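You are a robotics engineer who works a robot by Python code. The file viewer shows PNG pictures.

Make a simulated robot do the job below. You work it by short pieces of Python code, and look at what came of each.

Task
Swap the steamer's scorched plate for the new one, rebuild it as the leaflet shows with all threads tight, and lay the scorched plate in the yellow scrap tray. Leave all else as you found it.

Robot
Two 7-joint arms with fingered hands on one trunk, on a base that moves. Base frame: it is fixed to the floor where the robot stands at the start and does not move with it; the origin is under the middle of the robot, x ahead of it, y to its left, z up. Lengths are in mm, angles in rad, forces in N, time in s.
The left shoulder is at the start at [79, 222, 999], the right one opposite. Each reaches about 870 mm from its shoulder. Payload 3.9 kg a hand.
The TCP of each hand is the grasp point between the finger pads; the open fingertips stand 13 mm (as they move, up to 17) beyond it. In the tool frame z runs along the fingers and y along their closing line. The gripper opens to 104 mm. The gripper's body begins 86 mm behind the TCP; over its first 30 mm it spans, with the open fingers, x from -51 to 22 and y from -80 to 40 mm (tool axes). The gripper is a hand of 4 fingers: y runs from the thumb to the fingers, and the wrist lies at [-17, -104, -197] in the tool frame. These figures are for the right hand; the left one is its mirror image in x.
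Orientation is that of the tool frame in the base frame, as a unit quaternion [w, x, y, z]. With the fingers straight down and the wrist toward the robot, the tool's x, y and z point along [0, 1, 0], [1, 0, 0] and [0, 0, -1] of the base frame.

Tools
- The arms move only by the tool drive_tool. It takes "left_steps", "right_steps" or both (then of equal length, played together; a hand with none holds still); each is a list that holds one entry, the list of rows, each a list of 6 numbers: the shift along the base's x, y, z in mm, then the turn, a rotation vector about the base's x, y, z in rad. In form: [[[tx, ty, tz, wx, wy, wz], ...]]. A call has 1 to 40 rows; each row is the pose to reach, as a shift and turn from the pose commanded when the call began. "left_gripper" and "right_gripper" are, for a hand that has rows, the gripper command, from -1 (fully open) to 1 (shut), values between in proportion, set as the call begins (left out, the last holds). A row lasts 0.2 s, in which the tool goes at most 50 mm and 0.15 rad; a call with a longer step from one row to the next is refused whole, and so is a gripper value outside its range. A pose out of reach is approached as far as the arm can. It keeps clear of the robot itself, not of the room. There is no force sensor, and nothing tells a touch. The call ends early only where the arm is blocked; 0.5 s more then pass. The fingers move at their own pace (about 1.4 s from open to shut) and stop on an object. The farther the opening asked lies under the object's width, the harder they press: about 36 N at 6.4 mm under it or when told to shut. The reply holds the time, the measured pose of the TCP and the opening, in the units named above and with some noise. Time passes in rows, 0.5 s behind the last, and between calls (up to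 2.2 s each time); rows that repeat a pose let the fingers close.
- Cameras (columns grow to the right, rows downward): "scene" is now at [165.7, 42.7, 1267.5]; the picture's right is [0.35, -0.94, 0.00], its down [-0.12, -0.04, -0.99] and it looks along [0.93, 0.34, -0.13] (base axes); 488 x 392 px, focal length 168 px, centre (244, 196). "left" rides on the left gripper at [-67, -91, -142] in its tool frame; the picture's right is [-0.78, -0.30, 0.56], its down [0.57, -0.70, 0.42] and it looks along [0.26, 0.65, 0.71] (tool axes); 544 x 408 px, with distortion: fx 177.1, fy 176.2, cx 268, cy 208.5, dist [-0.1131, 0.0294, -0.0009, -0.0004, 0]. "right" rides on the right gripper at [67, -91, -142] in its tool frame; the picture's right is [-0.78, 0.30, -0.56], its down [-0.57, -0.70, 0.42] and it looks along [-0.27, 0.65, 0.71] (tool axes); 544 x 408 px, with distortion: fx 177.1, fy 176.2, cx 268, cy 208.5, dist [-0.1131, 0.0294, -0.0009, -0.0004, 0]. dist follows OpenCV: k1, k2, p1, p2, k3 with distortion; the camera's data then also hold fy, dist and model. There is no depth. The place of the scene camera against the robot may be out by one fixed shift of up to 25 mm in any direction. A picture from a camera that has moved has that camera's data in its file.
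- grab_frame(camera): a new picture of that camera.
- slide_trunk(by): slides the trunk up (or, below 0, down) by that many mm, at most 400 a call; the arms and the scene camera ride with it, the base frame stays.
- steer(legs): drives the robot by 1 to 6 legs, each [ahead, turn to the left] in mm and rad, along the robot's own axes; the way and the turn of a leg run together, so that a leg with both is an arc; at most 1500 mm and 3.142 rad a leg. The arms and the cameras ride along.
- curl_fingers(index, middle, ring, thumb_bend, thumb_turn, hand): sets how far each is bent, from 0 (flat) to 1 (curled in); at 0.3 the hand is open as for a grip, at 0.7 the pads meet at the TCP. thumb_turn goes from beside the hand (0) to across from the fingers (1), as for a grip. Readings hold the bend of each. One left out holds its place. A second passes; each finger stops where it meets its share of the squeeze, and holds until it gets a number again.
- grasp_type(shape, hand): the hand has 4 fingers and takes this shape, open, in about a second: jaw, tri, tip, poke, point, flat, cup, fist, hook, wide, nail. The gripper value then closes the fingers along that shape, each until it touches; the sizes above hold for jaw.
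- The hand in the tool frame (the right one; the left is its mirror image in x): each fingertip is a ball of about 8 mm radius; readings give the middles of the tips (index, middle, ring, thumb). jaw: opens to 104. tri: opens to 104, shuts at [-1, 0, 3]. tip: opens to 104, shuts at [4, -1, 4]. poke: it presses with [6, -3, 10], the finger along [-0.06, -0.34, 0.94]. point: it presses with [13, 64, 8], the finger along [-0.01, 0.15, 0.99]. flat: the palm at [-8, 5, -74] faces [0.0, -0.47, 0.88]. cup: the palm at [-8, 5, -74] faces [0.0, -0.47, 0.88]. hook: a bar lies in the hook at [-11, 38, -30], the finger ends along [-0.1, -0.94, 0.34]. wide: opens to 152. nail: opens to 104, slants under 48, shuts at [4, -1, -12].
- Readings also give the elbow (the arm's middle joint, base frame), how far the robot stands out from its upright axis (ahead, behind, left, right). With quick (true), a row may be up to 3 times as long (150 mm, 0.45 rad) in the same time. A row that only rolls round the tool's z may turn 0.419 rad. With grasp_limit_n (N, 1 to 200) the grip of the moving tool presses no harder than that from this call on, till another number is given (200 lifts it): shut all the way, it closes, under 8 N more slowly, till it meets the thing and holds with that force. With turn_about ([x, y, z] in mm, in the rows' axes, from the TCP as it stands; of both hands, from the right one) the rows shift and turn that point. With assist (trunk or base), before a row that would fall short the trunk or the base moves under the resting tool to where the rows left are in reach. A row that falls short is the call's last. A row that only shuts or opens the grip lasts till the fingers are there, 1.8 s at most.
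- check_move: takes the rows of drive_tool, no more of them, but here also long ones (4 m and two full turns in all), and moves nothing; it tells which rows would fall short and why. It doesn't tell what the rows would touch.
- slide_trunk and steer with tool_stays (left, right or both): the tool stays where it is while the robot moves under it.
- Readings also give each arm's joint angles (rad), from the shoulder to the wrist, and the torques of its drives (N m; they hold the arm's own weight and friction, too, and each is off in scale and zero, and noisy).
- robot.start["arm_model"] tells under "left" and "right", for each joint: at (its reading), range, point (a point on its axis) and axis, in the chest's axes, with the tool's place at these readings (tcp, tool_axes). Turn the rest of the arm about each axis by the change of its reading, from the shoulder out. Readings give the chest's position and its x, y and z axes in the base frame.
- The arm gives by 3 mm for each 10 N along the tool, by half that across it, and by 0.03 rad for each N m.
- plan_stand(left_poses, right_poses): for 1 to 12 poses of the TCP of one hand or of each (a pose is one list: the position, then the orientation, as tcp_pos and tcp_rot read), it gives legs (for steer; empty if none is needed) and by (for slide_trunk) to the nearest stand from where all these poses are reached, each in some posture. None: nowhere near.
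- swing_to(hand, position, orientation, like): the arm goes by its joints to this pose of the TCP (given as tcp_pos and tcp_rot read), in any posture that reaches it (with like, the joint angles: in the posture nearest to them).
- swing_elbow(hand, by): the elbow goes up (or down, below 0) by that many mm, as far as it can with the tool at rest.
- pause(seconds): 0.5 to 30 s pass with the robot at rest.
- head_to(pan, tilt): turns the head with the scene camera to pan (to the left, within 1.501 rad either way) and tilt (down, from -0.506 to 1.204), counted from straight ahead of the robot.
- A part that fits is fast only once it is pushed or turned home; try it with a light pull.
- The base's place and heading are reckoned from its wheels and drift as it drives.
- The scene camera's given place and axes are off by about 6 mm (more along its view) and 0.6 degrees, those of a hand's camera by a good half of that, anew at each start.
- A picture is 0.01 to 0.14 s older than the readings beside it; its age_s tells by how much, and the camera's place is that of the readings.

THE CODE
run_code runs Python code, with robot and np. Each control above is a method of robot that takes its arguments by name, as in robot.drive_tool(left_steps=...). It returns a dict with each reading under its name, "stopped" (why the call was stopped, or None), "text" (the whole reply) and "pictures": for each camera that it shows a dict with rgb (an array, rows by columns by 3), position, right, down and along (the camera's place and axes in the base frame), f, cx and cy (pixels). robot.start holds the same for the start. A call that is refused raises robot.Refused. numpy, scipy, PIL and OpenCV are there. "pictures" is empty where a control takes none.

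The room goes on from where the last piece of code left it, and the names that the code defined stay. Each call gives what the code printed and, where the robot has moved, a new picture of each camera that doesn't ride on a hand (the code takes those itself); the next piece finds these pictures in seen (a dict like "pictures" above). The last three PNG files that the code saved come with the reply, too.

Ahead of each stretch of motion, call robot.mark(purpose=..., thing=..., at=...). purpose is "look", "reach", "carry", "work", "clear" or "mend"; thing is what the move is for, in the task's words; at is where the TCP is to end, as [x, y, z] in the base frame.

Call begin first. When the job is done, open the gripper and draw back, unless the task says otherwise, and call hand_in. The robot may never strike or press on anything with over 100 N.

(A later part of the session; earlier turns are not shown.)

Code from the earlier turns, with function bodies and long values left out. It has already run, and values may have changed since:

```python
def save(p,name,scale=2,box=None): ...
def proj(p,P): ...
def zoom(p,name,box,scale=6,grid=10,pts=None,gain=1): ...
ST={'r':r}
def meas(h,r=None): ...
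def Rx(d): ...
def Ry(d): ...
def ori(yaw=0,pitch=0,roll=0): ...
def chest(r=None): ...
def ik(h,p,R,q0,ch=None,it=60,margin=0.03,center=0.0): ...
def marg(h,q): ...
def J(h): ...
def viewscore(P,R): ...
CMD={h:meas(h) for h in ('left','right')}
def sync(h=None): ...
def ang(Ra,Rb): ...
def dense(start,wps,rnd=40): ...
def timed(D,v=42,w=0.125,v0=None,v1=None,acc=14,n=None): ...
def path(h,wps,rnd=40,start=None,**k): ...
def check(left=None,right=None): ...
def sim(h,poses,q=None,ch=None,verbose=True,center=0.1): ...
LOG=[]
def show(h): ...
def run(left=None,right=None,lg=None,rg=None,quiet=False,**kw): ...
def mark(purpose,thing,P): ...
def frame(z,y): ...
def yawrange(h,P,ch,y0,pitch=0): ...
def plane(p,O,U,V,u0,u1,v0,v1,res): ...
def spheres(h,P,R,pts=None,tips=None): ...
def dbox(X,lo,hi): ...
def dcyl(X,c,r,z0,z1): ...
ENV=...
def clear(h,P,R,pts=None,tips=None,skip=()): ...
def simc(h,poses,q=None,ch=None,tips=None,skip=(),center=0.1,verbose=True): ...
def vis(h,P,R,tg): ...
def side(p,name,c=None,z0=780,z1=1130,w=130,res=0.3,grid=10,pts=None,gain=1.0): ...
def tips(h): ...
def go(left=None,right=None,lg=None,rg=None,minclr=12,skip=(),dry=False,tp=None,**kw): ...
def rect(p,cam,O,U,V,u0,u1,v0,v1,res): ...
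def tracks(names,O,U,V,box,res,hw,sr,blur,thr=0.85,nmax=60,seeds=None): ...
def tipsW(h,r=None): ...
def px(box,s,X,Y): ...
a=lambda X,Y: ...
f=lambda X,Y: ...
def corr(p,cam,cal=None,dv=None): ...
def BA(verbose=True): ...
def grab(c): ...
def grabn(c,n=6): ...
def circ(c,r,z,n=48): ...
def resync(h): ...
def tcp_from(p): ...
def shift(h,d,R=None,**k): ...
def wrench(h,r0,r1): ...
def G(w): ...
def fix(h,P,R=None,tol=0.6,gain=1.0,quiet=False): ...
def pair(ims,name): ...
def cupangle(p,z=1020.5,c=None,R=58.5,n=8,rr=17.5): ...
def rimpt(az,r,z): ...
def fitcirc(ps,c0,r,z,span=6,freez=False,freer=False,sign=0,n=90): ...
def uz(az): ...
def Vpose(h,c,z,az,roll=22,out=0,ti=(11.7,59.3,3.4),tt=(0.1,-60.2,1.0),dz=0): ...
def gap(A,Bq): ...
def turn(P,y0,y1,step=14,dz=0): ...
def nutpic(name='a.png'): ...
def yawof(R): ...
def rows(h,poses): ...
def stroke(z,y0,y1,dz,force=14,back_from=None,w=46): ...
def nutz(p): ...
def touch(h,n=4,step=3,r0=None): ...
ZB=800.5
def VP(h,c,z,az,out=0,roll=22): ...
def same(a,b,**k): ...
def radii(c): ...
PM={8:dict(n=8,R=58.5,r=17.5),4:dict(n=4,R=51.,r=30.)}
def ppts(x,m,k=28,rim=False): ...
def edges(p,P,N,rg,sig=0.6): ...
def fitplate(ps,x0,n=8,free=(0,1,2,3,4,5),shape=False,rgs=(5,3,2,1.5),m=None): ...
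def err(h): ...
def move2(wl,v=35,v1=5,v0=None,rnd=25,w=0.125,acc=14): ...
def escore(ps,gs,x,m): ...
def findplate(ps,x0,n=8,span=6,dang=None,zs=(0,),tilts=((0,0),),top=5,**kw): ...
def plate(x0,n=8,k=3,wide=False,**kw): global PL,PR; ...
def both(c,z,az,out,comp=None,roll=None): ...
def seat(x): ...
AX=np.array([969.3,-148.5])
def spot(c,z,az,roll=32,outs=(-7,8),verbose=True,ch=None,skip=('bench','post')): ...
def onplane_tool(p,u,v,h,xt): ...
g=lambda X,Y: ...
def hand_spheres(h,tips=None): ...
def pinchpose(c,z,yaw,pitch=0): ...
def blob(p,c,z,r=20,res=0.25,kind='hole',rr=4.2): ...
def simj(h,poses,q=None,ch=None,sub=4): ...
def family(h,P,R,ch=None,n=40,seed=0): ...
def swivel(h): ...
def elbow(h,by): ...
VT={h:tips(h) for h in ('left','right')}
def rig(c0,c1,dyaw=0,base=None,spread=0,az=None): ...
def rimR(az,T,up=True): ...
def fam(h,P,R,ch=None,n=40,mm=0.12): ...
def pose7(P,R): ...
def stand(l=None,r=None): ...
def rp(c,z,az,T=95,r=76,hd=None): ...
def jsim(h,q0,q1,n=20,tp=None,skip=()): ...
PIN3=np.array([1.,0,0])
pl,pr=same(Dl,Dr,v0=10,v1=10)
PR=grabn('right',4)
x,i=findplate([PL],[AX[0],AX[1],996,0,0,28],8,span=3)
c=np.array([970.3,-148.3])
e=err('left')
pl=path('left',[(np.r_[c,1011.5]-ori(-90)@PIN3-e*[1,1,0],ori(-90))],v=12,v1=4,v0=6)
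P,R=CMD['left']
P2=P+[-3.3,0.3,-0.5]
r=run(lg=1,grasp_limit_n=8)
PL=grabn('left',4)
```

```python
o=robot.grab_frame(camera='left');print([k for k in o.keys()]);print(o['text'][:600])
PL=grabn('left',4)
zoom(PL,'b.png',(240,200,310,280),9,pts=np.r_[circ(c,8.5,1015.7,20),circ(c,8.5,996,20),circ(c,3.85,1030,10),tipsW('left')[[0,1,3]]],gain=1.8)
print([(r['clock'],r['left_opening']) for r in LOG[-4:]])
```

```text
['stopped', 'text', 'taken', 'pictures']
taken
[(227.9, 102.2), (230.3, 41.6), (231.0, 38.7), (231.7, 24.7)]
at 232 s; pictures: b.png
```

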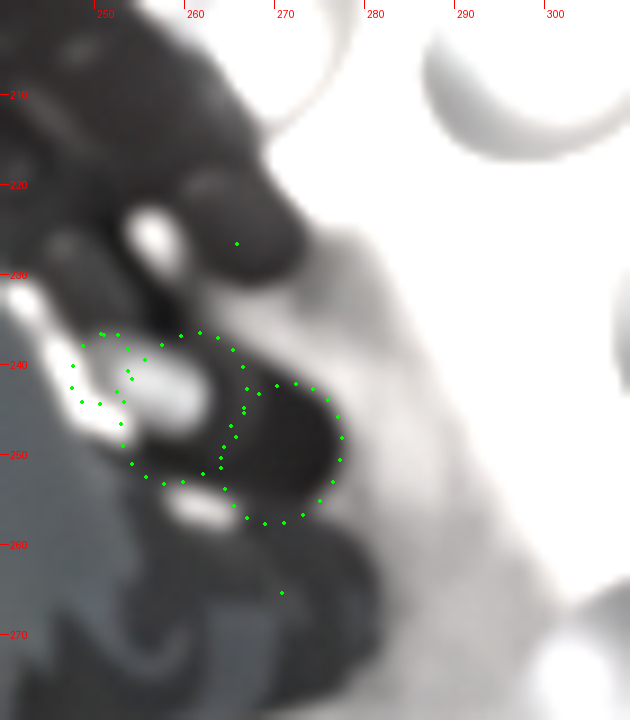

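```python
print(wrench('left',LOG[-2],LOG[-1]),wrench('left',LOG[-3],LOG[-2]))
print(LOG[-1]['text'][:700])
r=run(left=shift('left',(0,0,1.0),v=2),lg=1,grasp_limit_n=10);print(tips('left'),tipsW('left')[[0,1,3]],wrench('left',LOG[-2],LOG[-1]))
PL=grabn('left',4)
zoom(PL,'b.png',(240,200,310,280),9,pts=np.r_[circ(c,8.5,1015.7,20),circ(c,8.5,996,20),circ(c,3.85,1030,10),tipsW('left')[[0,1,3]]],gain=1.8)
```

```text
(array([ 0.4,  0.3, -0.3]), array([ 0.26, -0.45, -0.04, -0.52, -0.24, -0.1 , -0.01])) (array([ 0.3, -0.1, -2.4]), array([-1.63,  0.27, -0.47, -0.18, -0.01,  0.  , -0.04]))
clock: 231.7
left_tcp_pos: [942.9, 269.3, 1012.0]
left_tcp_rot: [0.002, 0.977, 0.215, 0.002]
left_opening: 24.7
left_shape: tri
left_bend: [0.6, 0.61, 0.95, 0.6, 1.0]
left_fingertips: [[-8.6, 20.2, 4.2], [12.0, 20.0, 3.6], [29.4, -7.5, -54.2], [0.0, -21.9, 2.6]]
left_joint angles: [0.77, 1.007, -0.627, 1.794, 1.737, -1.33, -0.817]
left_joint torques: [14.83, 6.17, 9.72, 2.9, -0.4, 0.02, 0.07]
left_elbow: [562.1, 404.2, 1173.4]
right_tcp_pos: [759.5, 161.9, 1119.4]
right_tcp_rot: [-0.247, 0.496, 0.823, 0.127]
right_opening: 99.6
right_shape: tip
right_bend: [0.31, 0.93, 0.95, 0.12, 0.98]
right_fingertips: [[11.6, 57.9, 3.5], [-10.8, -3.0, -45.2], [-30.3, -6.9, -53.7], [-0.5, -59.9, 1.4]]
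righ
left t 232.4 P [ 968.99 -147.58 1013.2 ] dP [1.84 0.21 1.2 ] dR [-0.27 -0.17  0.18] open 3.4 q [ 0.77  1.01 -0.62  1.79  1.74 -1.33 -0.82] tq [15.35  6.75  9.97  3.29 -0.39  0.22  0.01]
[[  7.7  10.5   5.7]
 [-10.6  10.4   3.8]
 [-29.4  -7.5 -54.2]
 [ -1.4 -14.9   3.7]] [[ 961.34 -158.13 1007.53]
 [ 979.64 -157.96 1009.48]
 [ 970.35 -132.69 1009.43]] (array([ 0.6, -0. ,  0.9]), array([ 0.52,  0.58,  0.25,  0.39,  0.01,  0.2 , -0.06]))
at 232 s; pictures: scene, b.png
```

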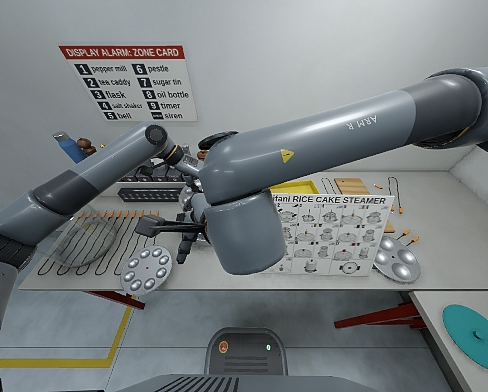

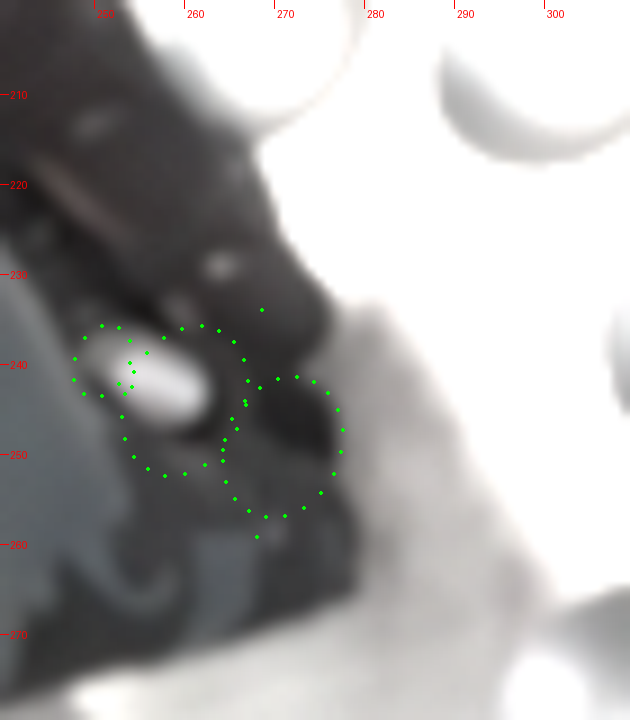

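```python
SP={1:np.array([1000.,36]),2:np.array([945.,38]),'b':np.array([888.,20])}
P,R=CMD['left'];Rp=ori(-60)
D=dense(CMD['left'],[(P+[0,0,55],R,10),(np.r_[SP[1]+[-3,-15],1055],Rp,60),(np.r_[SP[1],821]-Rp@PIN3,Rp)],40)
n0=[(P+[0,0,z],R) for z in (4,10,18,28,40)]
pl=n0+path('left',[(P+[0,0,58],R,12),(np.r_[SP[1]+[-3,-15],1055],Rp,60),(np.r_[SP[1],822]-Rp@PIN3,Rp)],start=n0[-1],v0=14,v1=6)
mark('carry','black spacer',pl[-1][0])
go(left=pl,minclr=2,skip=('post',));print(tips('left'))
PL=grabn('left',4);Pm=meas('left')[0];cs=Pm+Rp@PIN3
zoom(PL,'b.png',(230,190,330,290),8,pts=np.r_[circ(cs[:2],8.5,Pm[2]+3,20),circ(cs[:2],8.5,Pm[2]-17,20)],gain=1.6)
```

```text
sim left 17 err 0.0 margin 0.65 q [ 0.45  0.97 -0.56  1.37  1.61 -1.   -0.99] elbow [ 622.  141. 1115.] {'bench': (8, 0, 16), 'shelf': (47, 15, 16), 'pot': (8, 2, 16), 'dome': (57, 37, 16), 'stack': (6, 0, 0)}
left t 236.4 P [999.35  34.   822.4 ] dP [ 0.21 -1.5   0.4 ] dR [-0.22 -0.13 -0.02] open 5.7 q [ 0.47  0.99 -0.59  1.37  1.64 -0.98 -0.99] tq [13.81 10.98  9.6   4.67 -0.39  0.2   0.09]
[[  8.1   8.7   4.2]
 [-10.6  10.4   3.8]
 [-30.2  -3.8 -64.1]
 [ -1.2 -12.7   3.1]]
at 236 s; pictures: scene, b.png
```

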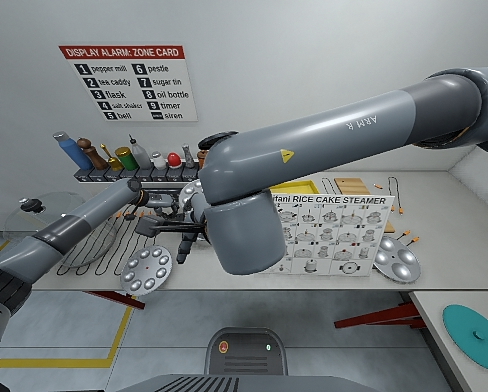

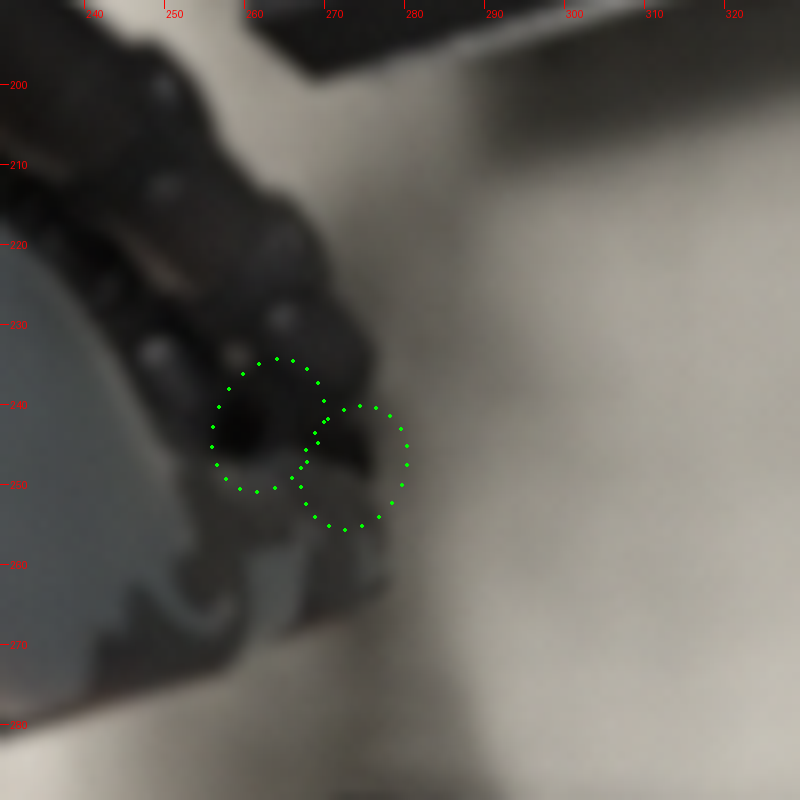

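```python
PL=grabn('left',8);PR=grabn('right',8)
def gam(p,g=0.55): q=dict(p);q['rgb']=255*(np.asarray(p['rgb'],float)/255)**g;return q
zoom(gam(PL),'b.png',(240,215,300,275),14,gain=1.3)
u,v=proj(PR,[[1000,35,815]])[0].astype(int);zoom(gam(PR,.7),'c.png',(u-30,v-35,u+30,v+20),14)
```

```text
at 236 s; pictures: b.png, c.png
```

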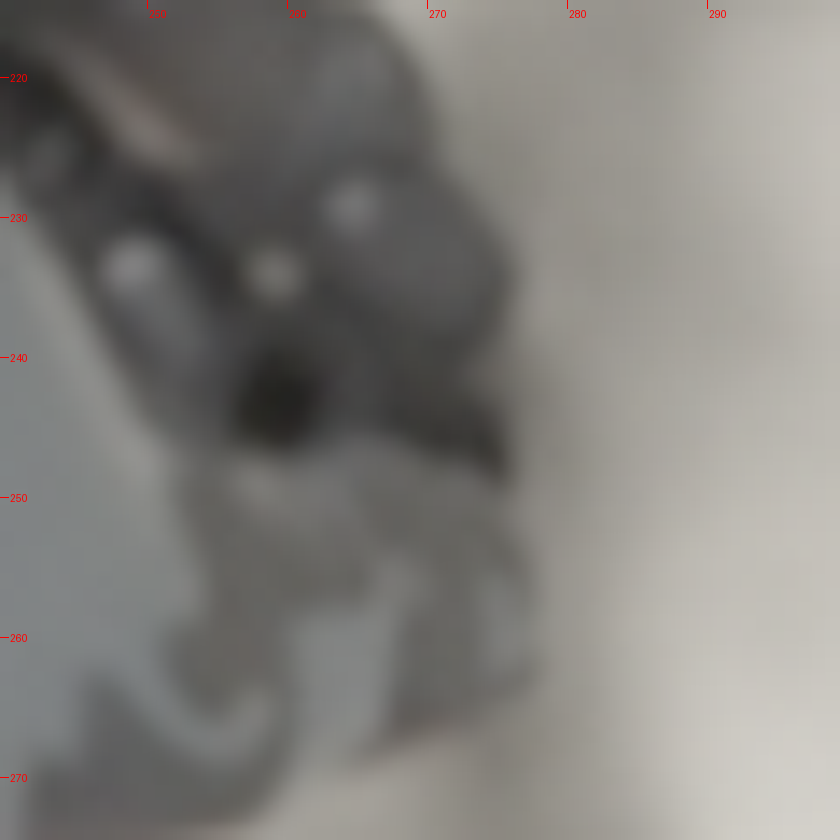

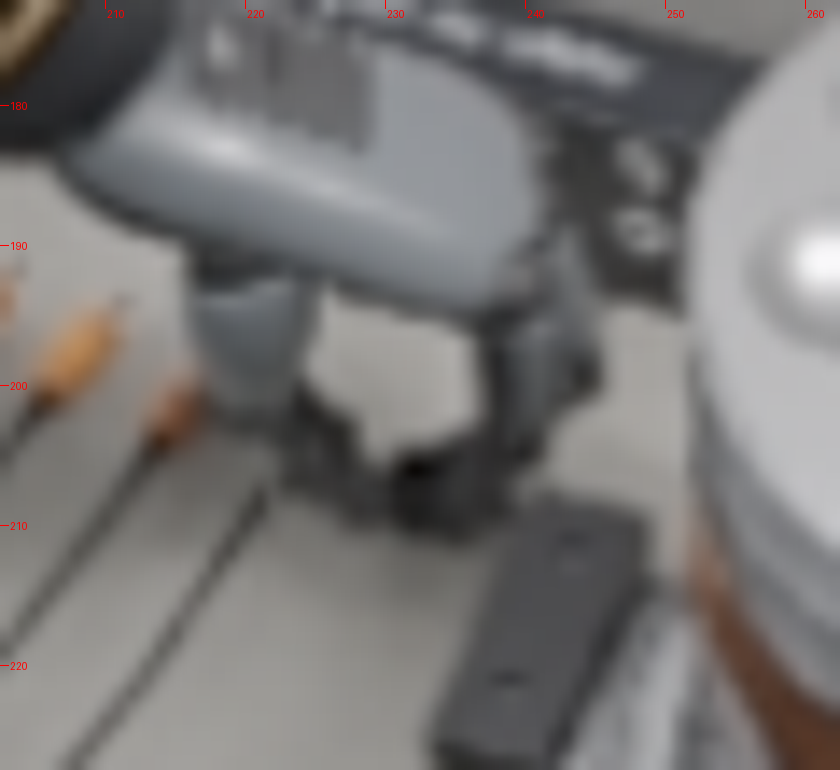

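```python
r0=ST['r'];r=run(left=shift('left',(0,0,-5.3),v=3));print(wrench('left',r0,r)[0],tips('left')[[0,1,3]].ravel())
mark('clear','black spacer',CMD['left'][0]+[0,0,50])
r=run(lg=G(36));
PL=grabn('left',4);zoom(gam(PL,.7),'b.png',(230,200,320,290),9,pts=np.r_[circ(SP[1],8.5,820.5,20),circ(SP[1],8.5,800.5,20)])
```

```text
left t 237.2 P [998.88  35.86 816.9 ] dP [-0.25  0.36  0.2 ] dR [-0.1  -0.23 -0.02] open 5.3 q [ 0.46  0.98 -0.59  1.36  1.64 -0.98 -1.  ] tq [14.62  9.93  9.55  4.   -0.25  0.1   0.05]
[ 0.3 -0.7 -0.3] [  8.1   8.7   4.2 -10.6  10.4   3.8  -1.2 -12.7   3.1]
left t 238.9 P [999.01  35.91 816.5 ] dP [-0.12  0.41 -0.2 ] dR [-0.1  -0.23 -0.02] open 34.7 q [ 0.46  0.98 -0.59  1.36  1.64 -0.98 -1.  ] tq [14.55 10.59  9.5   4.47 -0.25  0.1   0.06]
at 239 s; pictures: scene, b.png
```

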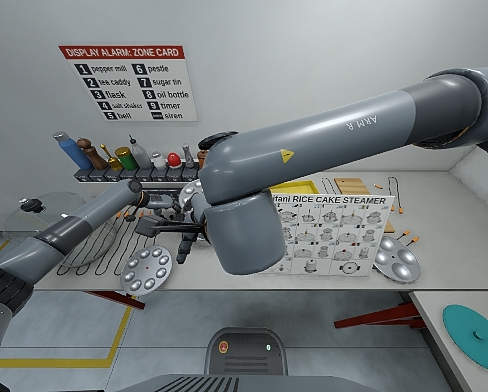

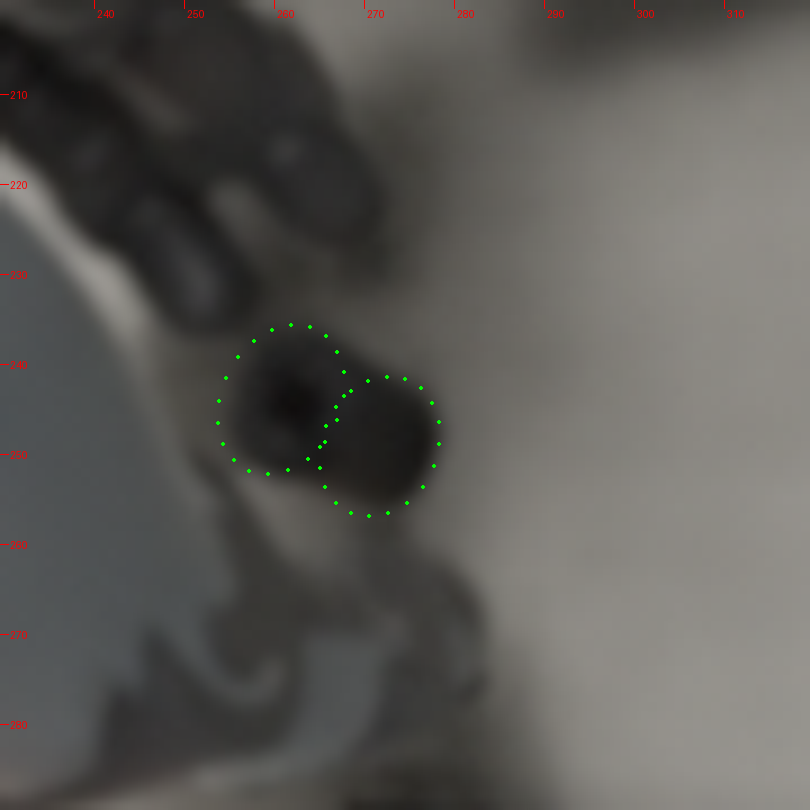

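```python
ENV['sp']=lambda X:np.min([dcyl(X,v,9,ZB,ZB+(30 if k=='b' else 20)) for k,v in SP.items() if k in PARKED]+[np.full(len(X),999.)],axis=0)
PARKED={1}
LW=(np.array([1005.,-8,1030]),ori(-105))
pl=path('left',[(CMD['left'][0]+[0,0,50],None,25),(np.array([1003.,25,980]),ori(-80),40),LW],v0=8,v1=10)
go(left=pl,minclr=2)
q0=J('right')
for Ep in ((850,-175,1130),(880,-200,1140),(830,-220,1130)):
  for T in (60,80):
    E=(np.array(Ep,float),rimR(205,T));print(Ep,T)
    for s,q1,el in fam('right',*E):
        if q1[5]<0:
            Ps,b=jsim('right',q0,q1);print('   ',round(s),q1.round(2),el.round(),{k:v[0] for k,v in b.items()},Ps[::5].round().tolist())
```

```text
sim left 10 err 0.0 margin 0.36 q [ 0.96  1.07 -0.7   1.31  1.97 -1.65 -1.41] elbow [ 698.  130. 1216.] {'bench': (18, 0, 0), 'shelf': (48, 14, 0), 'pot': (4, 2, 0), 'dome': (57, 37, 0), 'stack': (36, 0, 8), 'sp': (11, 6, 0)}
left t 241.3 P [1006.96  -10.09 1029.9 ] dP [ 1.96 -2.09 -0.1 ] dR [-0.11  0.04  0.12] open 34.8 q [ 0.89  1.   -0.55  1.31  1.86 -1.72 -1.38] tq [17.73  8.45  9.6   3.41 -0.05 -0.08  0.1 ]
(850, -175, 1130) 60
    85 [ 1.48  0.51 -1.19  2.22  1.2  -1.63 -1.61] [ 797. -553. 1269.] {'stack': 94} [[759.0, -169.0, 1120.0], [551.0, -95.0, 1243.0], [659.0, -44.0, 1419.0], [858.0, -69.0, 1303.0]]
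    168 [ 2.76  0.43 -2.03  2.21  2.03 -0.49 -1.66] [ 615. -446. 1550.] {'stack': 94} [[759.0, -169.0, 1120.0], [543.0, -151.0, 1150.0], [545.0, -42.0, 1229.0], [741.0, -23.0, 1184.0]]
(850, -175, 1130) 80
    5 [ 0.32 -0.23 -1.05  2.14 -0.35 -1.89 -2.59] [ 583. -426.  998.] {'leaflet': 109, 'leafback': 109, 'stack': 78} [[759.0, -169.0, 1120.0], [516.0, -82.0, 1216.0], [609.0, -95.0, 1427.0], [842.0, -148.0, 1337.0]]
    72 [ 1.22  0.44 -1.29  2.34  0.55 -1.72 -1.61] [ 782. -560. 1185.] {'stack': 78} [[759.0, -169.0, 1120.0], [544.0, -102.0, 1215.0], [621.0, -67.0, 1385.0], [820.0, -88.0, 1302.0]]
    167 [ 2.76  0.4  -2.19  2.38  0.85 -0.54 -0.59] [ 619. -438. 1546.] {'stack': 78} [[759.0, -169.0, 1120.0], [570.0, -160.0, 1107.0], [532.0, -105.0, 1137.0], [679.0, -73.0, 1119.0]]
(880, -200, 1140) 60
    88 [ 1.5   0.62 -1.18  2.22  1.25 -1.57 -1.7 ] [ 791. -584. 1285.] {'leaflet': 105, 'stack': 92} [[759.0, -169.0, 1120.0], [561.0, -98.0, 1244.0], [677.0, -52.0, 1423.0], [885.0, -90.0, 1315.0]]
    161 [ 2.67  0.55 -2.06  2.21  1.96 -0.55 -1.73] [ 640. -483. 1544.] {'leaflet': 105, 'stack': 92} [[759.0, -169.0, 1120.0], [556.0, -149.0, 1151.0], [579.0, -43.0, 1240.0], [785.0, -41.0, 1202.0]]
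(880, -200, 1140) 80
    84 [ 1.38  0.65 -1.33  2.38  0.69 -1.54 -1.57] [ 786. -601. 1247.] {'leaflet': 103, 'stack': 79, 'post': 108} [[759.0, -169.0, 1120.0], [558.0, -111.0, 1208.0], [629.0, -70.0, 1373.0], [833.0, -98.0, 1306.0]]
    163 [ 2.7   0.5  -2.27  2.38  0.8  -0.52 -0.69] [ 636. -473. 1545.] {'leaflet': 103, 'stack': 79, 'post': 108} [[759.0, -169.0, 1120.0], [583.0, -165.0, 1103.0], [557.0, -111.0, 1136.0], [713.0, -87.0, 1128.0]]
(830, -220, 1130) 60
(830, -220, 1130) 80
at 241 s; pictures: scene
```

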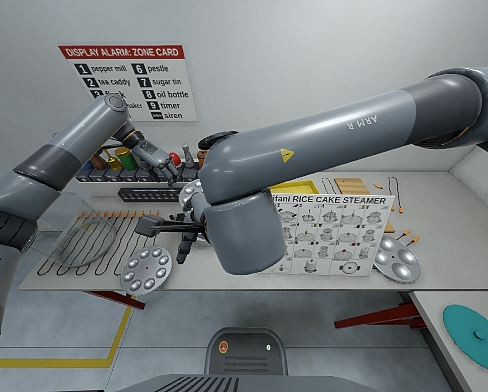

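```python
E=(np.array([850.,-175,1130]),rimR(205,80))
mark('reach','plate 6',E[0])
r=robot.grasp_type(shape='tri',hand='right');ST['r']=r
p7=pose7(*E)
try:
    r=robot.swing_to(hand='right',position=p7[:3],orientation=p7[3:],like=[1.22,0.44,-1.29,2.34,0.55,-1.72,-1.61]);ST['r']=r;print(r['stopped']);sync('right');show('right');print(swivel('right'),tips('right'))
except robot.Refused as e: print('refused',e)
```

```text
None
right t 246.3 P [ 849.6  -174.02 1130.6 ] dP [0. 0. 0.] dR [0. 0. 0.] open 94.9 q [ 1.24  0.45 -1.3   2.34  0.56 -1.71 -1.6 ] tq [12.44  0.69  7.62  3.27 -1.3  -0.06  0.06]
(73, array([ 784., -560., 1191.])) [[ 11.6  55.8   3.6]
 [-11.3  60.2   3.8]
 [-30.3  -6.9 -53.7]
 [ -0.5 -59.9   1.4]]
at 246 s; pictures: scene
```

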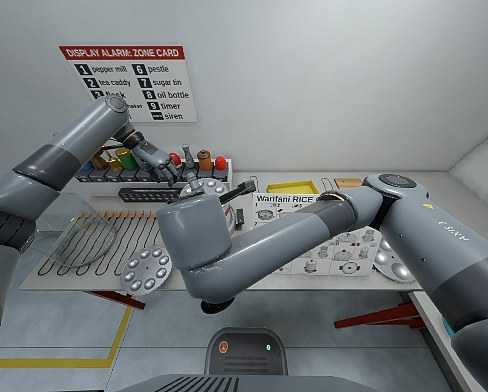

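```python
PC=np.array([-1,-0.5,3.7])
def rim(c,z,az,T=95,r=75,hd=None,back=0,h='right'):
    "pose whose pinch centre is at radius r, azimuth az, height z; hand comes from azimuth hd; back: drawn back along hd"
    hd=az if hd is None else hd;R=rimR(hd,T);pc=PC*([1,1,1] if h=='right' else [-1,1,1])
    return np.r_[c[:2],z]+r*uz(az)+back*uz(hd)-R@pc,R
def tri_tips(w): y=w/2+8;return np.array([[8,y,4],[-11,y,3.8],[-30.3,-6.9,-53.7],[-.5,-y-.5,3]])
c6=np.array([970.3,-148.3]);SB=np.array([772.,-190])
for az,hd in ((187.5,187.5),(187.5,200),(232.5,215),(232.5,225)):
    wp=[rim(c6,1030,az,72,hd=hd,back=60),rim(c6,997,az,70,hd=hd,back=30),rim(c6,997,az,70,hd=hd),rim(c6,998,az,95,hd=hd),rim(c6,1050,az,98,hd=hd),rim((860,-160),1045,az+200-hd,98,hd=200),rim((785,-185),990,az+200-hd,98,hd=200),rim(SB,812,az+195-hd,95,hd=195),rim(SB,810,az+195-hd,90,hd=195,back=35)]
    pr=path('right',wp,rnd=0);Q,w=simj('right',pr);print(az,hd,len(pr),round(w,1),Q.min(0).round(2),Q.max(0).round(2));print(check(right=pr)[:400])
    simc('right',pr,tips=tri_tips(10),skip=('stack',))
```

```text
187.5 187.5 21 0.2 [ 0.8   0.05 -2.32  1.73 -0.26 -1.96 -1.54] [ 1.23  0.41 -1.33  2.31  0.55 -1.64 -0.83]
right hand would fall short: row 13, 14, 15, 16, 17, 18, 19, 20, 21 (row 13: the arm would meet the robot's body; short by 20.0 mm and 0.017 rad; another posture of the arm reaches the last pose; with assist the robot looks for a place from which the rows are in reach)
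right fingertips at the last pose, as now bent (base frame): [[706.0, 68.0, 752.0], [691.0, 86.0, 749.0], [634.0, 64.0, 816.0], [6
sim right 21 err 0.1 margin 0.08 q [ 0.53  0.2  -2.14  1.73 -0.52 -1.68 -1.09] elbow [ 629. -548. 1001.] {'bench': (3, 0, 18), 'post': (59, 18, 5)}
187.5 200 21 0.2 [ 0.7   0.06 -2.25  1.67 -0.34 -1.94 -1.6 ] [ 1.22  0.44 -1.33  2.33  0.55 -1.45 -0.93]
right hand would fall short: row 13, 14, 15, 16, 17, 18, 19, 20, 21 (row 13: the arm would meet the robot's body; short by 29.0 mm and 0.0 rad; another posture of the arm reaches the last pose; with assist the robot looks for a place from which the rows are in reach)
right fingertips at the last pose, as now bent (base frame): [[696.0, 81.0, 752.0], [682.0, 100.0, 749.0], [625.0, 78.0, 816.0], [68
sim right 21 err 0.0 margin 0.15 q [-0.13  0.29 -1.61  1.61 -1.1  -1.25 -1.51] elbow [ 446. -576.  974.] {'bench': (4, 0, 18), 'post': (59, 18, 4)}
232.5 215 22 0.2 [ 0.42  0.32 -2.04  1.71 -0.7  -1.74 -1.93] [ 1.2   0.8  -1.32  2.41  0.56 -1.02 -1.17]
right hand would fall short: row 14, 15, 16, 17, 18, 19, 20, 21, 22 (row 14: the arm would meet the robot's body; short by 9.0 mm and 0.017 rad; another posture of the arm reaches the last pose; with assist the robot looks for a place from which the rows are in reach)
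right fingertips at the last pose, as now bent (base frame): [[722.0, 53.0, 752.0], [708.0, 71.0, 749.0], [651.0, 49.0, 816.0], [71
sim right 22 err 0.0 margin 0.09 q [-0.18  0.4  -1.53  1.71 -1.14 -1.16 -1.53] elbow [ 432. -608.  984.] {'bench': (-2, 0, 19), 'leaflet': (27, 27, 8), 'leafback': (47, 32, 8), 'post': (58, 6, 9)}
232.5 225 23 0.2 [ 0.29  0.31 -1.95  1.67 -0.8  -1.68 -2.15] [ 1.2   0.93 -1.31  2.44  0.65 -0.81 -1.25]
right hand would fall short: row 15, 16, 17, 18, 19, 20, 21, 22, 23 (row 15: the arm would meet the robot's body; short by 26.0 mm and 0.035 rad; another posture of the arm reaches the last pose; with assist the robot looks for a place from which the rows are in reach)
right fingertips at the last pose, as now bent (base frame): [[711.0, 61.0, 752.0], [698.0, 79.0, 749.0], [641.0, 57.0, 816.0], [7
sim right 23 err 0.0 margin 0.07 q [-0.2   0.36 -1.53  1.68 -1.16 -1.17 -1.54] elbow [ 426. -597.  982.] {'bench': (-1, 0, 20), 'leaflet': (11, 27, 8), 'leafback': (24, 32, 8), 'post': (59, 18, 5)}
at 251 s; pictures: scene
```

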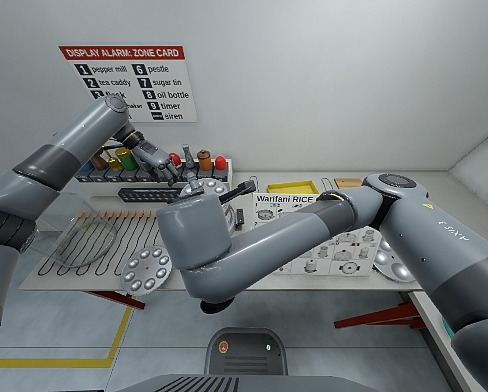

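```python
def wpl(az,hd,zt,SBc=SB,zb=810,hb=198):
    return [rim(c6,zt+35,az,72,hd=hd,back=60),rim(c6,zt,az,70,hd=hd,back=30),rim(c6,zt,az,70,hd=hd),rim(c6,zt,az,95,hd=hd),rim(c6,1050,az,98,hd=hd),rim((860,-160),1045,az+200-hd,98,hd=200),rim((788,-180),985,az+200-hd,98,hd=200),rim(SBc,zb+2,az+hb-hd,95,hd=hb),rim(SBc,zb,az+hb-hd,90,hd=hb,back=35)]
cp,cR=chest()
for d in ((-60,0,0),(-100,0,0),(-140,0,0),(0,0,100),(-60,0,60),(-100,0,60),(-100,100,0),(-100,0,-60)):
    d=np.array(d,float);o=[]
    for SBc,zb in ((SB,810),(SB+[-22,0],820)):
        pr=path('right',[(P-d,R) for P,R in wpl(187.5,198,997,SBc,zb)],rnd=0);t=check(right=pr);o.append('ok' if 'every row' in t else t[24:130])
    ch=(cp+d,cR);L=[]
    for P,y in (((1000,36,816),-20),((1000,36,816),0),((970,-148,935),-30),((970,-148,1070),-30),((970,-148,1070),-90),((970,-148,935),-90)):
        q,e,pts=ik('left',np.array(P,float),ori(y),J('left'),ch,center=.1);L.append((round(e),round(q[3],2),round(marg('left',q),2)))
    print(d,o,L)
```

```text
[-60.   0.   0.] ["ort: row 15 (row 15: the arm would meet the robot's body; short by 20.0 mm and 0.0 rad; another posture of", "ort: row 15, 16, 17 (row 15: the arm would meet the robot's body; short by 16.0 mm and 0.0 rad; another po"] [(0, np.float64(1.39), 1.12), (0, np.float64(1.44), 1.07), (0, np.float64(1.85), 0.67), (0, np.float64(1.97), 0.54), (0, np.float64(1.5), 0.55), (0, np.float64(1.39), 0.7)]
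[-100.    0.    0.] ['ok', 'ok'] [(0, np.float64(1.17), 1.14), (0, np.float64(1.25), 1.21), (0, np.float64(1.68), 0.84), (0, np.float64(1.8), 0.72), (0, np.float64(1.25), 0.51), (0, np.float64(1.12), 0.66)]
[-140.    0.    0.] ['ok', 'ok'] [(0, np.float64(0.86), 0.82), (0, np.float64(1.0), 0.96), (0, np.float64(1.48), 1.03), (0, np.float64(1.6), 0.9), (0, np.float64(0.89), 0.47), (0, np.float64(0.66), 0.61)]
[  0.   0. 100.] ['ok', 'ok'] [(0, np.float64(1.33), 1.18), (0, np.float64(1.35), 1.09), (0, np.float64(1.86), 0.65), (0, np.float64(2.13), 0.38), (0, np.float64(1.75), 0.73), (0, np.float64(1.52), 0.87)]
[-60.   0.  60.] ['ok', 'ok'] [(0, np.float64(1.2), 1.16), (0, np.float64(1.24), 1.14), (0, np.float64(1.74), 0.78), (0, np.float64(1.94), 0.57), (0, np.float64(1.48), 0.62), (0, np.float64(1.28), 0.76)]
[-100.    0.   60.] ['ok', 'ok'] [(0, np.float64(0.93), 0.89), (0, np.float64(1.02), 0.98), (0, np.float64(1.56), 0.95), (0, np.float64(1.76), 0.75), (0, np.float64(1.22), 0.58), (0, np.float64(0.96), 0.72)]
[-100.  100.    0.] ['ok', 'ok'] [(0, np.float64(1.28), 1.14), (0, np.float64(1.31), 1.06), (0, np.float64(1.61), 0.91), (0, np.float64(1.74), 0.77), (0, np.float64(1.24), 0.6), (0, np.float64(1.1), 0.75)]
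[-100.    0.  -60.] ['ok', 'ok'] [(0, np.float64(1.34), 1.17), (0, np.float64(1.41), 1.1), (0, np.float64(1.75), 0.76), (0, np.float64(1.79), 0.72), (0, np.float64(1.23), 0.44), (0, np.float64(1.21), 0.6)]
at 256 s; pictures: scene
```

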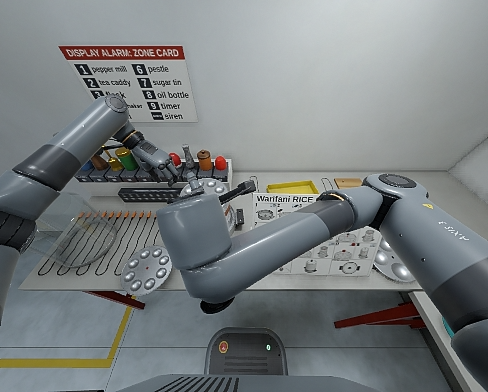

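```python
for d in ((0,0,100),(0,0,130),(-110,0,0),(-70,0,70)):
    ch=(cp+np.array(d,float),cR)
    q0=ik('right',*CMD['right'],J('right'),ch)[0]
    for az,hd,zt in ((187.5,198,997),(208.5,205,975),(190,198,953),(222,210,921)):
        pr=path('right',wpl(az,hd,zt),rnd=0);Q,w=simj('right',pr,q=q0,ch=ch)
        print(d,az,round(w,1),Q.min(0).round(2),Q.max(0).round(2),round(min(marg('right',q) for q in Q),2))
    for az,hd in ((200,205),(215,215)):
        q,e,pts=ik('right',*rim((775,54),818,az,85,hd=hd),Q[-1],ch,center=.1);print('  A',az,round(e),q.round(2),round(marg('right',q),2))
```

```text
(0, 0, 100) 187.5 0.2 [ 0.53  0.03 -2.31  1.27 -0.48 -1.73 -1.51] [ 1.11  0.44 -1.57  2.21  0.38 -1.33 -0.83] 0.26
(0, 0, 100) 208.5 0.2 [ 0.45  0.14 -2.2   1.31 -0.62 -1.66 -1.57] [ 1.11  0.52 -1.58  2.23  0.3  -1.14 -0.89] 0.28
(0, 0, 100) 190 0.2 [ 0.52  0.05 -2.29  1.28 -0.5  -1.72 -1.51] [ 1.11  0.45 -1.58  2.21  0.32 -1.25 -0.84] 0.27
(0, 0, 100) 222 0.2 [ 0.39  0.2  -2.12  1.32 -0.72 -1.59 -1.64] [ 1.11  0.6  -1.58  2.23  0.29 -0.91 -0.94] 0.28
  A 200 117 [ 0.22 -0.37 -2.04  0.6  -0.42 -1.   -1.38] 0.03
  A 215 2 [ 0.25 -0.37 -1.8   0.66 -0.69 -0.83 -1.4 ] 0.03
(0, 0, 130) 187.5 0.2 [ 0.47 -0.01 -2.32  1.11 -0.51 -1.67 -1.49] [ 1.08  0.43 -1.63  2.16  0.34 -1.28 -0.78] 0.25
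(0, 0, 130) 208.5 0.2 [ 0.4   0.09 -2.21  1.15 -0.65 -1.6  -1.54] [ 1.08  0.5  -1.64  2.18  0.25 -1.09 -0.84] 0.34
(0, 0, 130) 190 0.2 [ 0.46  0.01 -2.3   1.12 -0.53 -1.66 -1.49] [ 1.08  0.44 -1.64  2.16  0.28 -1.2  -0.79] 0.26
(0, 0, 130) 222 0.2 [ 0.35  0.16 -2.12  1.16 -0.75 -1.53 -1.6 ] [ 1.08  0.56 -1.64  2.18  0.22 -0.86 -0.88] 0.34
  A 200 117 [ 0.22 -0.37 -2.02  0.5  -0.48 -0.91 -1.32] 0.03
  A 215 56 [ 0.31 -0.37 -2.08  0.55 -0.47 -0.8  -1.28] 0.03
(-110, 0, 0) 187.5 0.2 [ 0.72  0.28 -2.02  1.64 -0.45 -1.59 -1.79] [ 1.23  0.51 -1.25  2.1   0.64 -1.22 -1.09] 0.42
(-110, 0, 0) 208.5 0.2 [ 0.6   0.36 -1.92  1.66 -0.57 -1.53 -1.9 ] [ 1.22  0.57 -1.25  2.12  0.62 -1.02 -1.18] 0.39
(-110, 0, 0) 190 0.2 [ 0.7   0.29 -2.01  1.62 -0.47 -1.58 -1.79] [ 1.23  0.51 -1.25  2.1   0.61 -1.16 -1.1 ] 0.41
(-110, 0, 0) 222 0.2 [ 0.51  0.41 -1.84  1.63 -0.64 -1.48 -2.03] [ 1.22  0.65 -1.25  2.13  0.61 -0.8  -1.25] 0.38
  A 200 34 [ 0.93 -0.37 -2.01  0.98  0.15 -1.14 -1.27] 0.03
  A 215 0 [ 0.67 -0.21 -1.71  1.1  -0.21 -0.99 -1.61] 0.19
(-70, 0, 70) 187.5 0.2 [ 0.61  0.16 -2.13  1.38 -0.52 -1.58 -1.67] [ 1.15  0.49 -1.43  2.11  0.5  -1.21 -0.95] 0.41
(-70, 0, 70) 208.5 0.2 [ 0.5   0.25 -2.02  1.41 -0.65 -1.51 -1.75] [ 1.14  0.55 -1.43  2.13  0.44 -1.   -1.03] 0.39
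(-70, 0, 70) 190 0.2 [ 0.59  0.17 -2.12  1.39 -0.54 -1.57 -1.66] [ 1.15  0.49 -1.43  2.11  0.43 -1.14 -0.96] 0.4
(-70, 0, 70) 222 0.2 [ 0.42  0.31 -1.93  1.42 -0.74 -1.44 -1.85] [ 1.14  0.62 -1.43  2.13  0.43 -0.77 -1.08] 0.39
  A 200 77 [ 0.69 -0.37 -2.17  0.85  0.03 -1.05 -1.25] 0.03
  A 215 0 [ 0.49 -0.32 -1.8   0.79 -0.42 -0.84 -1.47] 0.08
at 256 s; pictures: none, as the robot has not moved
```

```python
mark('reach','plate 6',rim(c6,997,187.5,70,hd=196,back=30)[0])
r=robot.steer(legs=[[-110.,0.]]);ST['r']=r;print(r['stopped'],r['robot x, y, heading']);sync();print(chest()[0],CMD)
wp=[rim(c6,1040,187.5,72,hd=198,back=62),rim(c6,997.5,187.5,70,hd=196,back=40)]
pr=path('right',wp,rnd=40,v1=8)
pl=path('left',[LW],n=len(pr))
go(left=pl,right=pr,rg=G(11),tp={'right':tri_tips(60),'left':tips('left')},minclr=5,grasp_limit_n=5)
print(tips('right'))
x6=plate([c6[0],c6[1],996,0,0,30],wide=True,dang=5)
save(PL,'b.png',2);save(PR,'c.png',2)
```

```text
None [402.9, -147.5, 0.431]
[ 303.38 -301.63 1257.4 ] {'left': (array([ 892.8 ,   -8.34, 1030.9 ]), array([[ 0.97, -0.25,  0.  ],
       [-0.25, -0.97,  0.  ],
       [ 0.  ,  0.  , -1.  ]])), 'right': (array([ 735.29, -173.08, 1130.9 ]), array([[ 0.43, -0.16,  0.89],
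       [-0.9 , -0.07,  0.42],
       [-0.  , -0.99, -0.17]]))}
sim left 7 err 39.5 margin 0.18 q [ 1.27  0.66 -0.62  0.55  1.6  -1.83 -1.68] elbow [ 664.   16. 1242.] {'stack': (33, 6, 3)}
sim right 7 err 0.0 margin 0.2 q [ 1.42  0.43 -1.59  1.85  0.77 -1.26 -1.51] elbow [ 681. -539. 1234.] {'stack': (32, 0, 6)}
left hand would fall short: row 5, 6, 7 (row 5: the arm is stretched; short by 14.0 mm and 0.0 rad; no clear posture reaches the last pose from here; it does with the base 100.0 mm ahead and 0.0 to the left; it does with the tool turned by [0.419, -0.297, 0.0] rad about the base axes; with assist the robot looks for a place from which the rows are in reach)
left fingertips at the last pose, as now bent (base frame): [[913.0, 385.0, 1025.0], [932.0, 389.0, 1025.0], [945.0, 424.0, 1083.0], [913.0, 439.0, 1026.0]]
right fingertips at the last pose, as now bent (base frame): [[845.0, 181.0, 943.0], [830.0, 199.0, 940.0], [794.0, 193.0, 1023.0], [867.0, 215.0, 1054.0]]
Traceback (most recent call last):
  File "code116", line 7, in <module>
    go(left=pl,right=pr,rg=G(11),tp={'right':tri_tips(60),'left':tips('left')},minclr=5,grasp_limit_n=5)
    ~~^^^^^^^^^^^^^^^^^^^^^^^^^^^^^^^^^^^^^^^^^^^^^^^^^^^^^^^^^^^^^^^^^^^^^^^^^^^^^^^^^^^^^^^^^^^^^^^^^^
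  File "code19", line 23, in go
    if not ok: raise RuntimeError('not moved')
               ^^^^^^^^^^^^^^^^^^^^^^^^^^^^^^^
RuntimeError: not moved
at 258 s; pictures: scene
```

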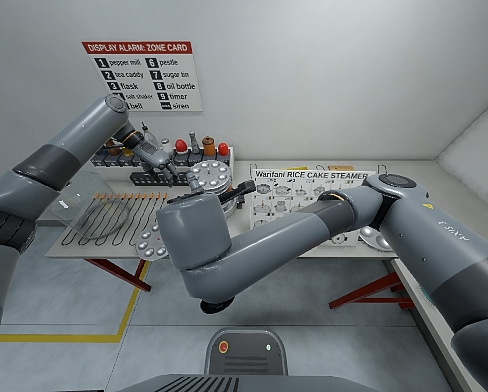

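```python
LW=(np.array([935.,15,1020]),ori(-85))
pl=path('left',[LW],n=len(pr))
go(left=pl,right=pr,rg=G(11),tp={'right':tri_tips(60),'left':tips('left')},minclr=5,grasp_limit_n=5)
print(tips('right'))
x6=plate([c6[0],c6[1],996,0,0,30],wide=True,dang=5)
save(PL,'b.png',2);save(PR,'c.png',2)
```

```text
sim left 7 err 0.0 margin 0.34 q [ 0.97  1.03 -0.7   1.17  1.9  -1.49 -1.23] elbow [ 590.  123. 1215.] {'stack': (47, 6, 2)}
sim right 7 err 0.0 margin 0.2 q [ 1.42  0.43 -1.59  1.85  0.77 -1.26 -1.51] elbow [ 681. -539. 1234.] {'stack': (32, 0, 6)}
left t 261.7 P [ 934.61   15.17 1020.2 ] dP [-0.39  0.17  0.2 ] dR [-0.07  0.25  0.16] open 34.8 q [ 0.91  0.98 -0.56  1.19  1.79 -1.55 -1.21] tq [18.52  8.6   9.46  4.08 -0.04 -0.05  0.07]
right t 261.7 P [ 858.03 -170.51  996.  ] dP [ 3.77  0.57 -2.3 ] dR [-0.12  0.31 -0.04] open 17.2 q [ 1.17  0.37 -1.39  1.82  0.61 -1.42 -1.69] tq [14.14  1.43  8.41  4.4  -1.32  0.1  -0.05]
[[  8.8  16.    3.8]
 [-10.9  17.2   4.3]
 [-29.8  -7.1 -55.6]
 [  0.3 -15.7   2.7]]
plate [ 971.12 -149.16 1000.03   -0.01   -0.12   26.06] 0.25 327
at 262 s; pictures: scene, b.png, c.png
```

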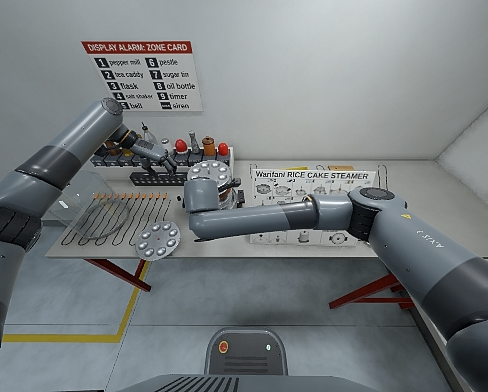

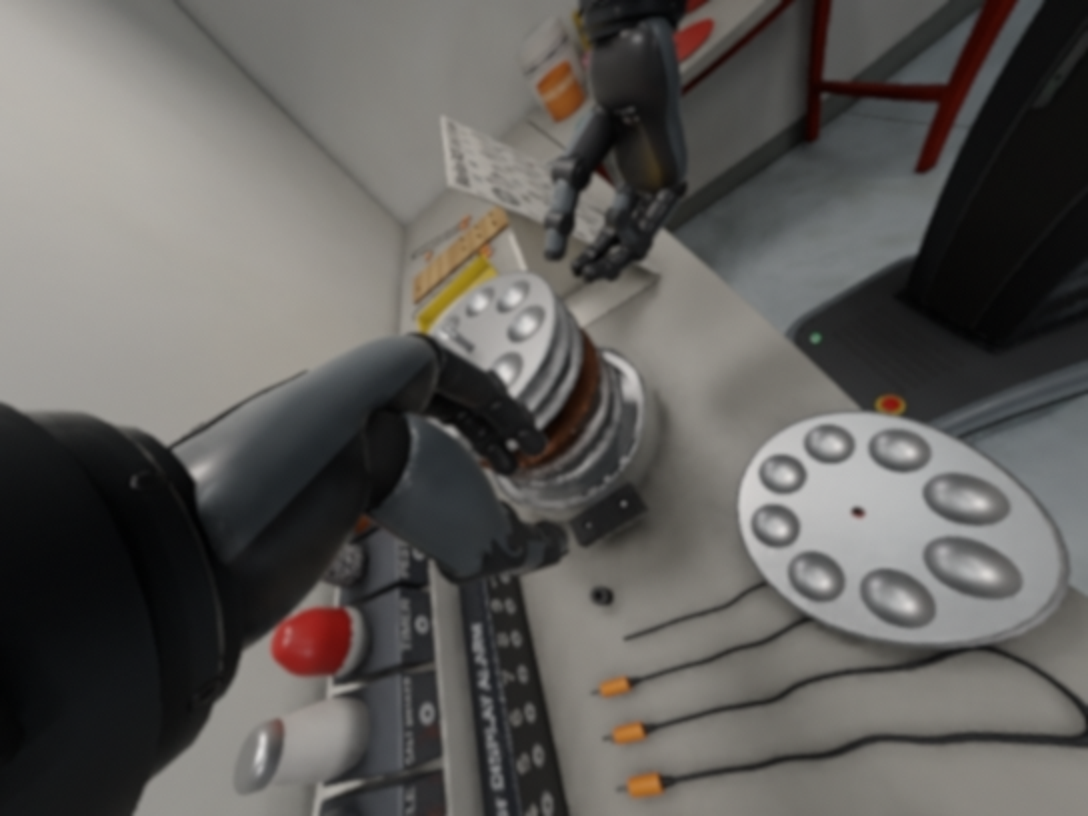

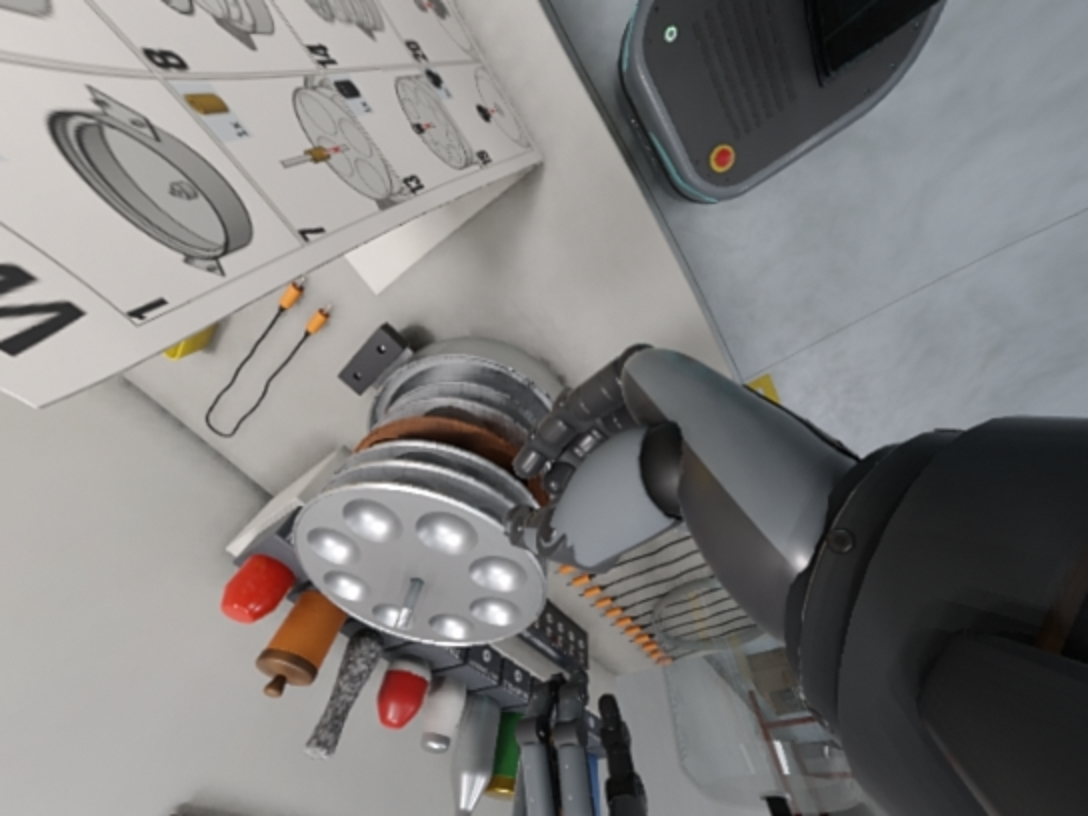

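```python
PL=grabn('left',6);PR=grabn('right',6)
for p in (PL,PR):
    for z0 in (996,1000):
        print(findplate([p],[c6[0],c6[1],z0,0,0,28],8,span=3,dang=5,free=(0,1,2,5)))
x,i=findplate([PR],[c6[0],c6[1],998,0,0,28],8,span=3,dang=5,free=(0,1,2,5))
def mpts(x,n=8,k=12): 
    Rm=Rx(x[3])@Ry(x[4]);return np.r_[ppts(x,PM[n],k)[0],circ((0,0),85,0,72)@Rm.T+x[:3]]
T=tipsW('right')[[0,1,3]];print(T)
zoom(PR,'c.png',(135,190,305,335),6,pts=np.r_[mpts(x),T],gain=1.1)
zoom(PL,'b.png',(190,60,360,230),6,pts=np.r_[mpts(x),T],gain=1.2)
```

```text
(array([ 971.35, -151.44,  998.02,    0.  ,    0.  ,   26.23]), {'med': 0.32, 'n': 140, 'R': 58.5, 'r': 18.2, 'score': 10.7})
(array([ 971.17, -150.86,  998.31,    0.  ,    0.  ,   26.2 ]), {'med': 0.36, 'n': 150, 'R': 58.5, 'r': 18.2, 'score': 10.7})
(array([ 971.7 , -148.9 ,  999.66,    0.  ,    0.  ,   26.12]), {'med': 0.21, 'n': 198, 'R': 58.5, 'r': 18.2, 'score': 14.7})
(array([ 971.66, -148.92,  999.68,    0.  ,    0.  ,   26.08]), {'med': 0.21, 'n': 196, 'R': 58.5, 'r': 18.2, 'score': 14.8})
[[ 858.53 -179.53  979.68]
 [ 853.17 -160.57  978.37]
 [ 865.79 -168.6  1009.78]]
at 262 s; pictures: c.png, b.png
```

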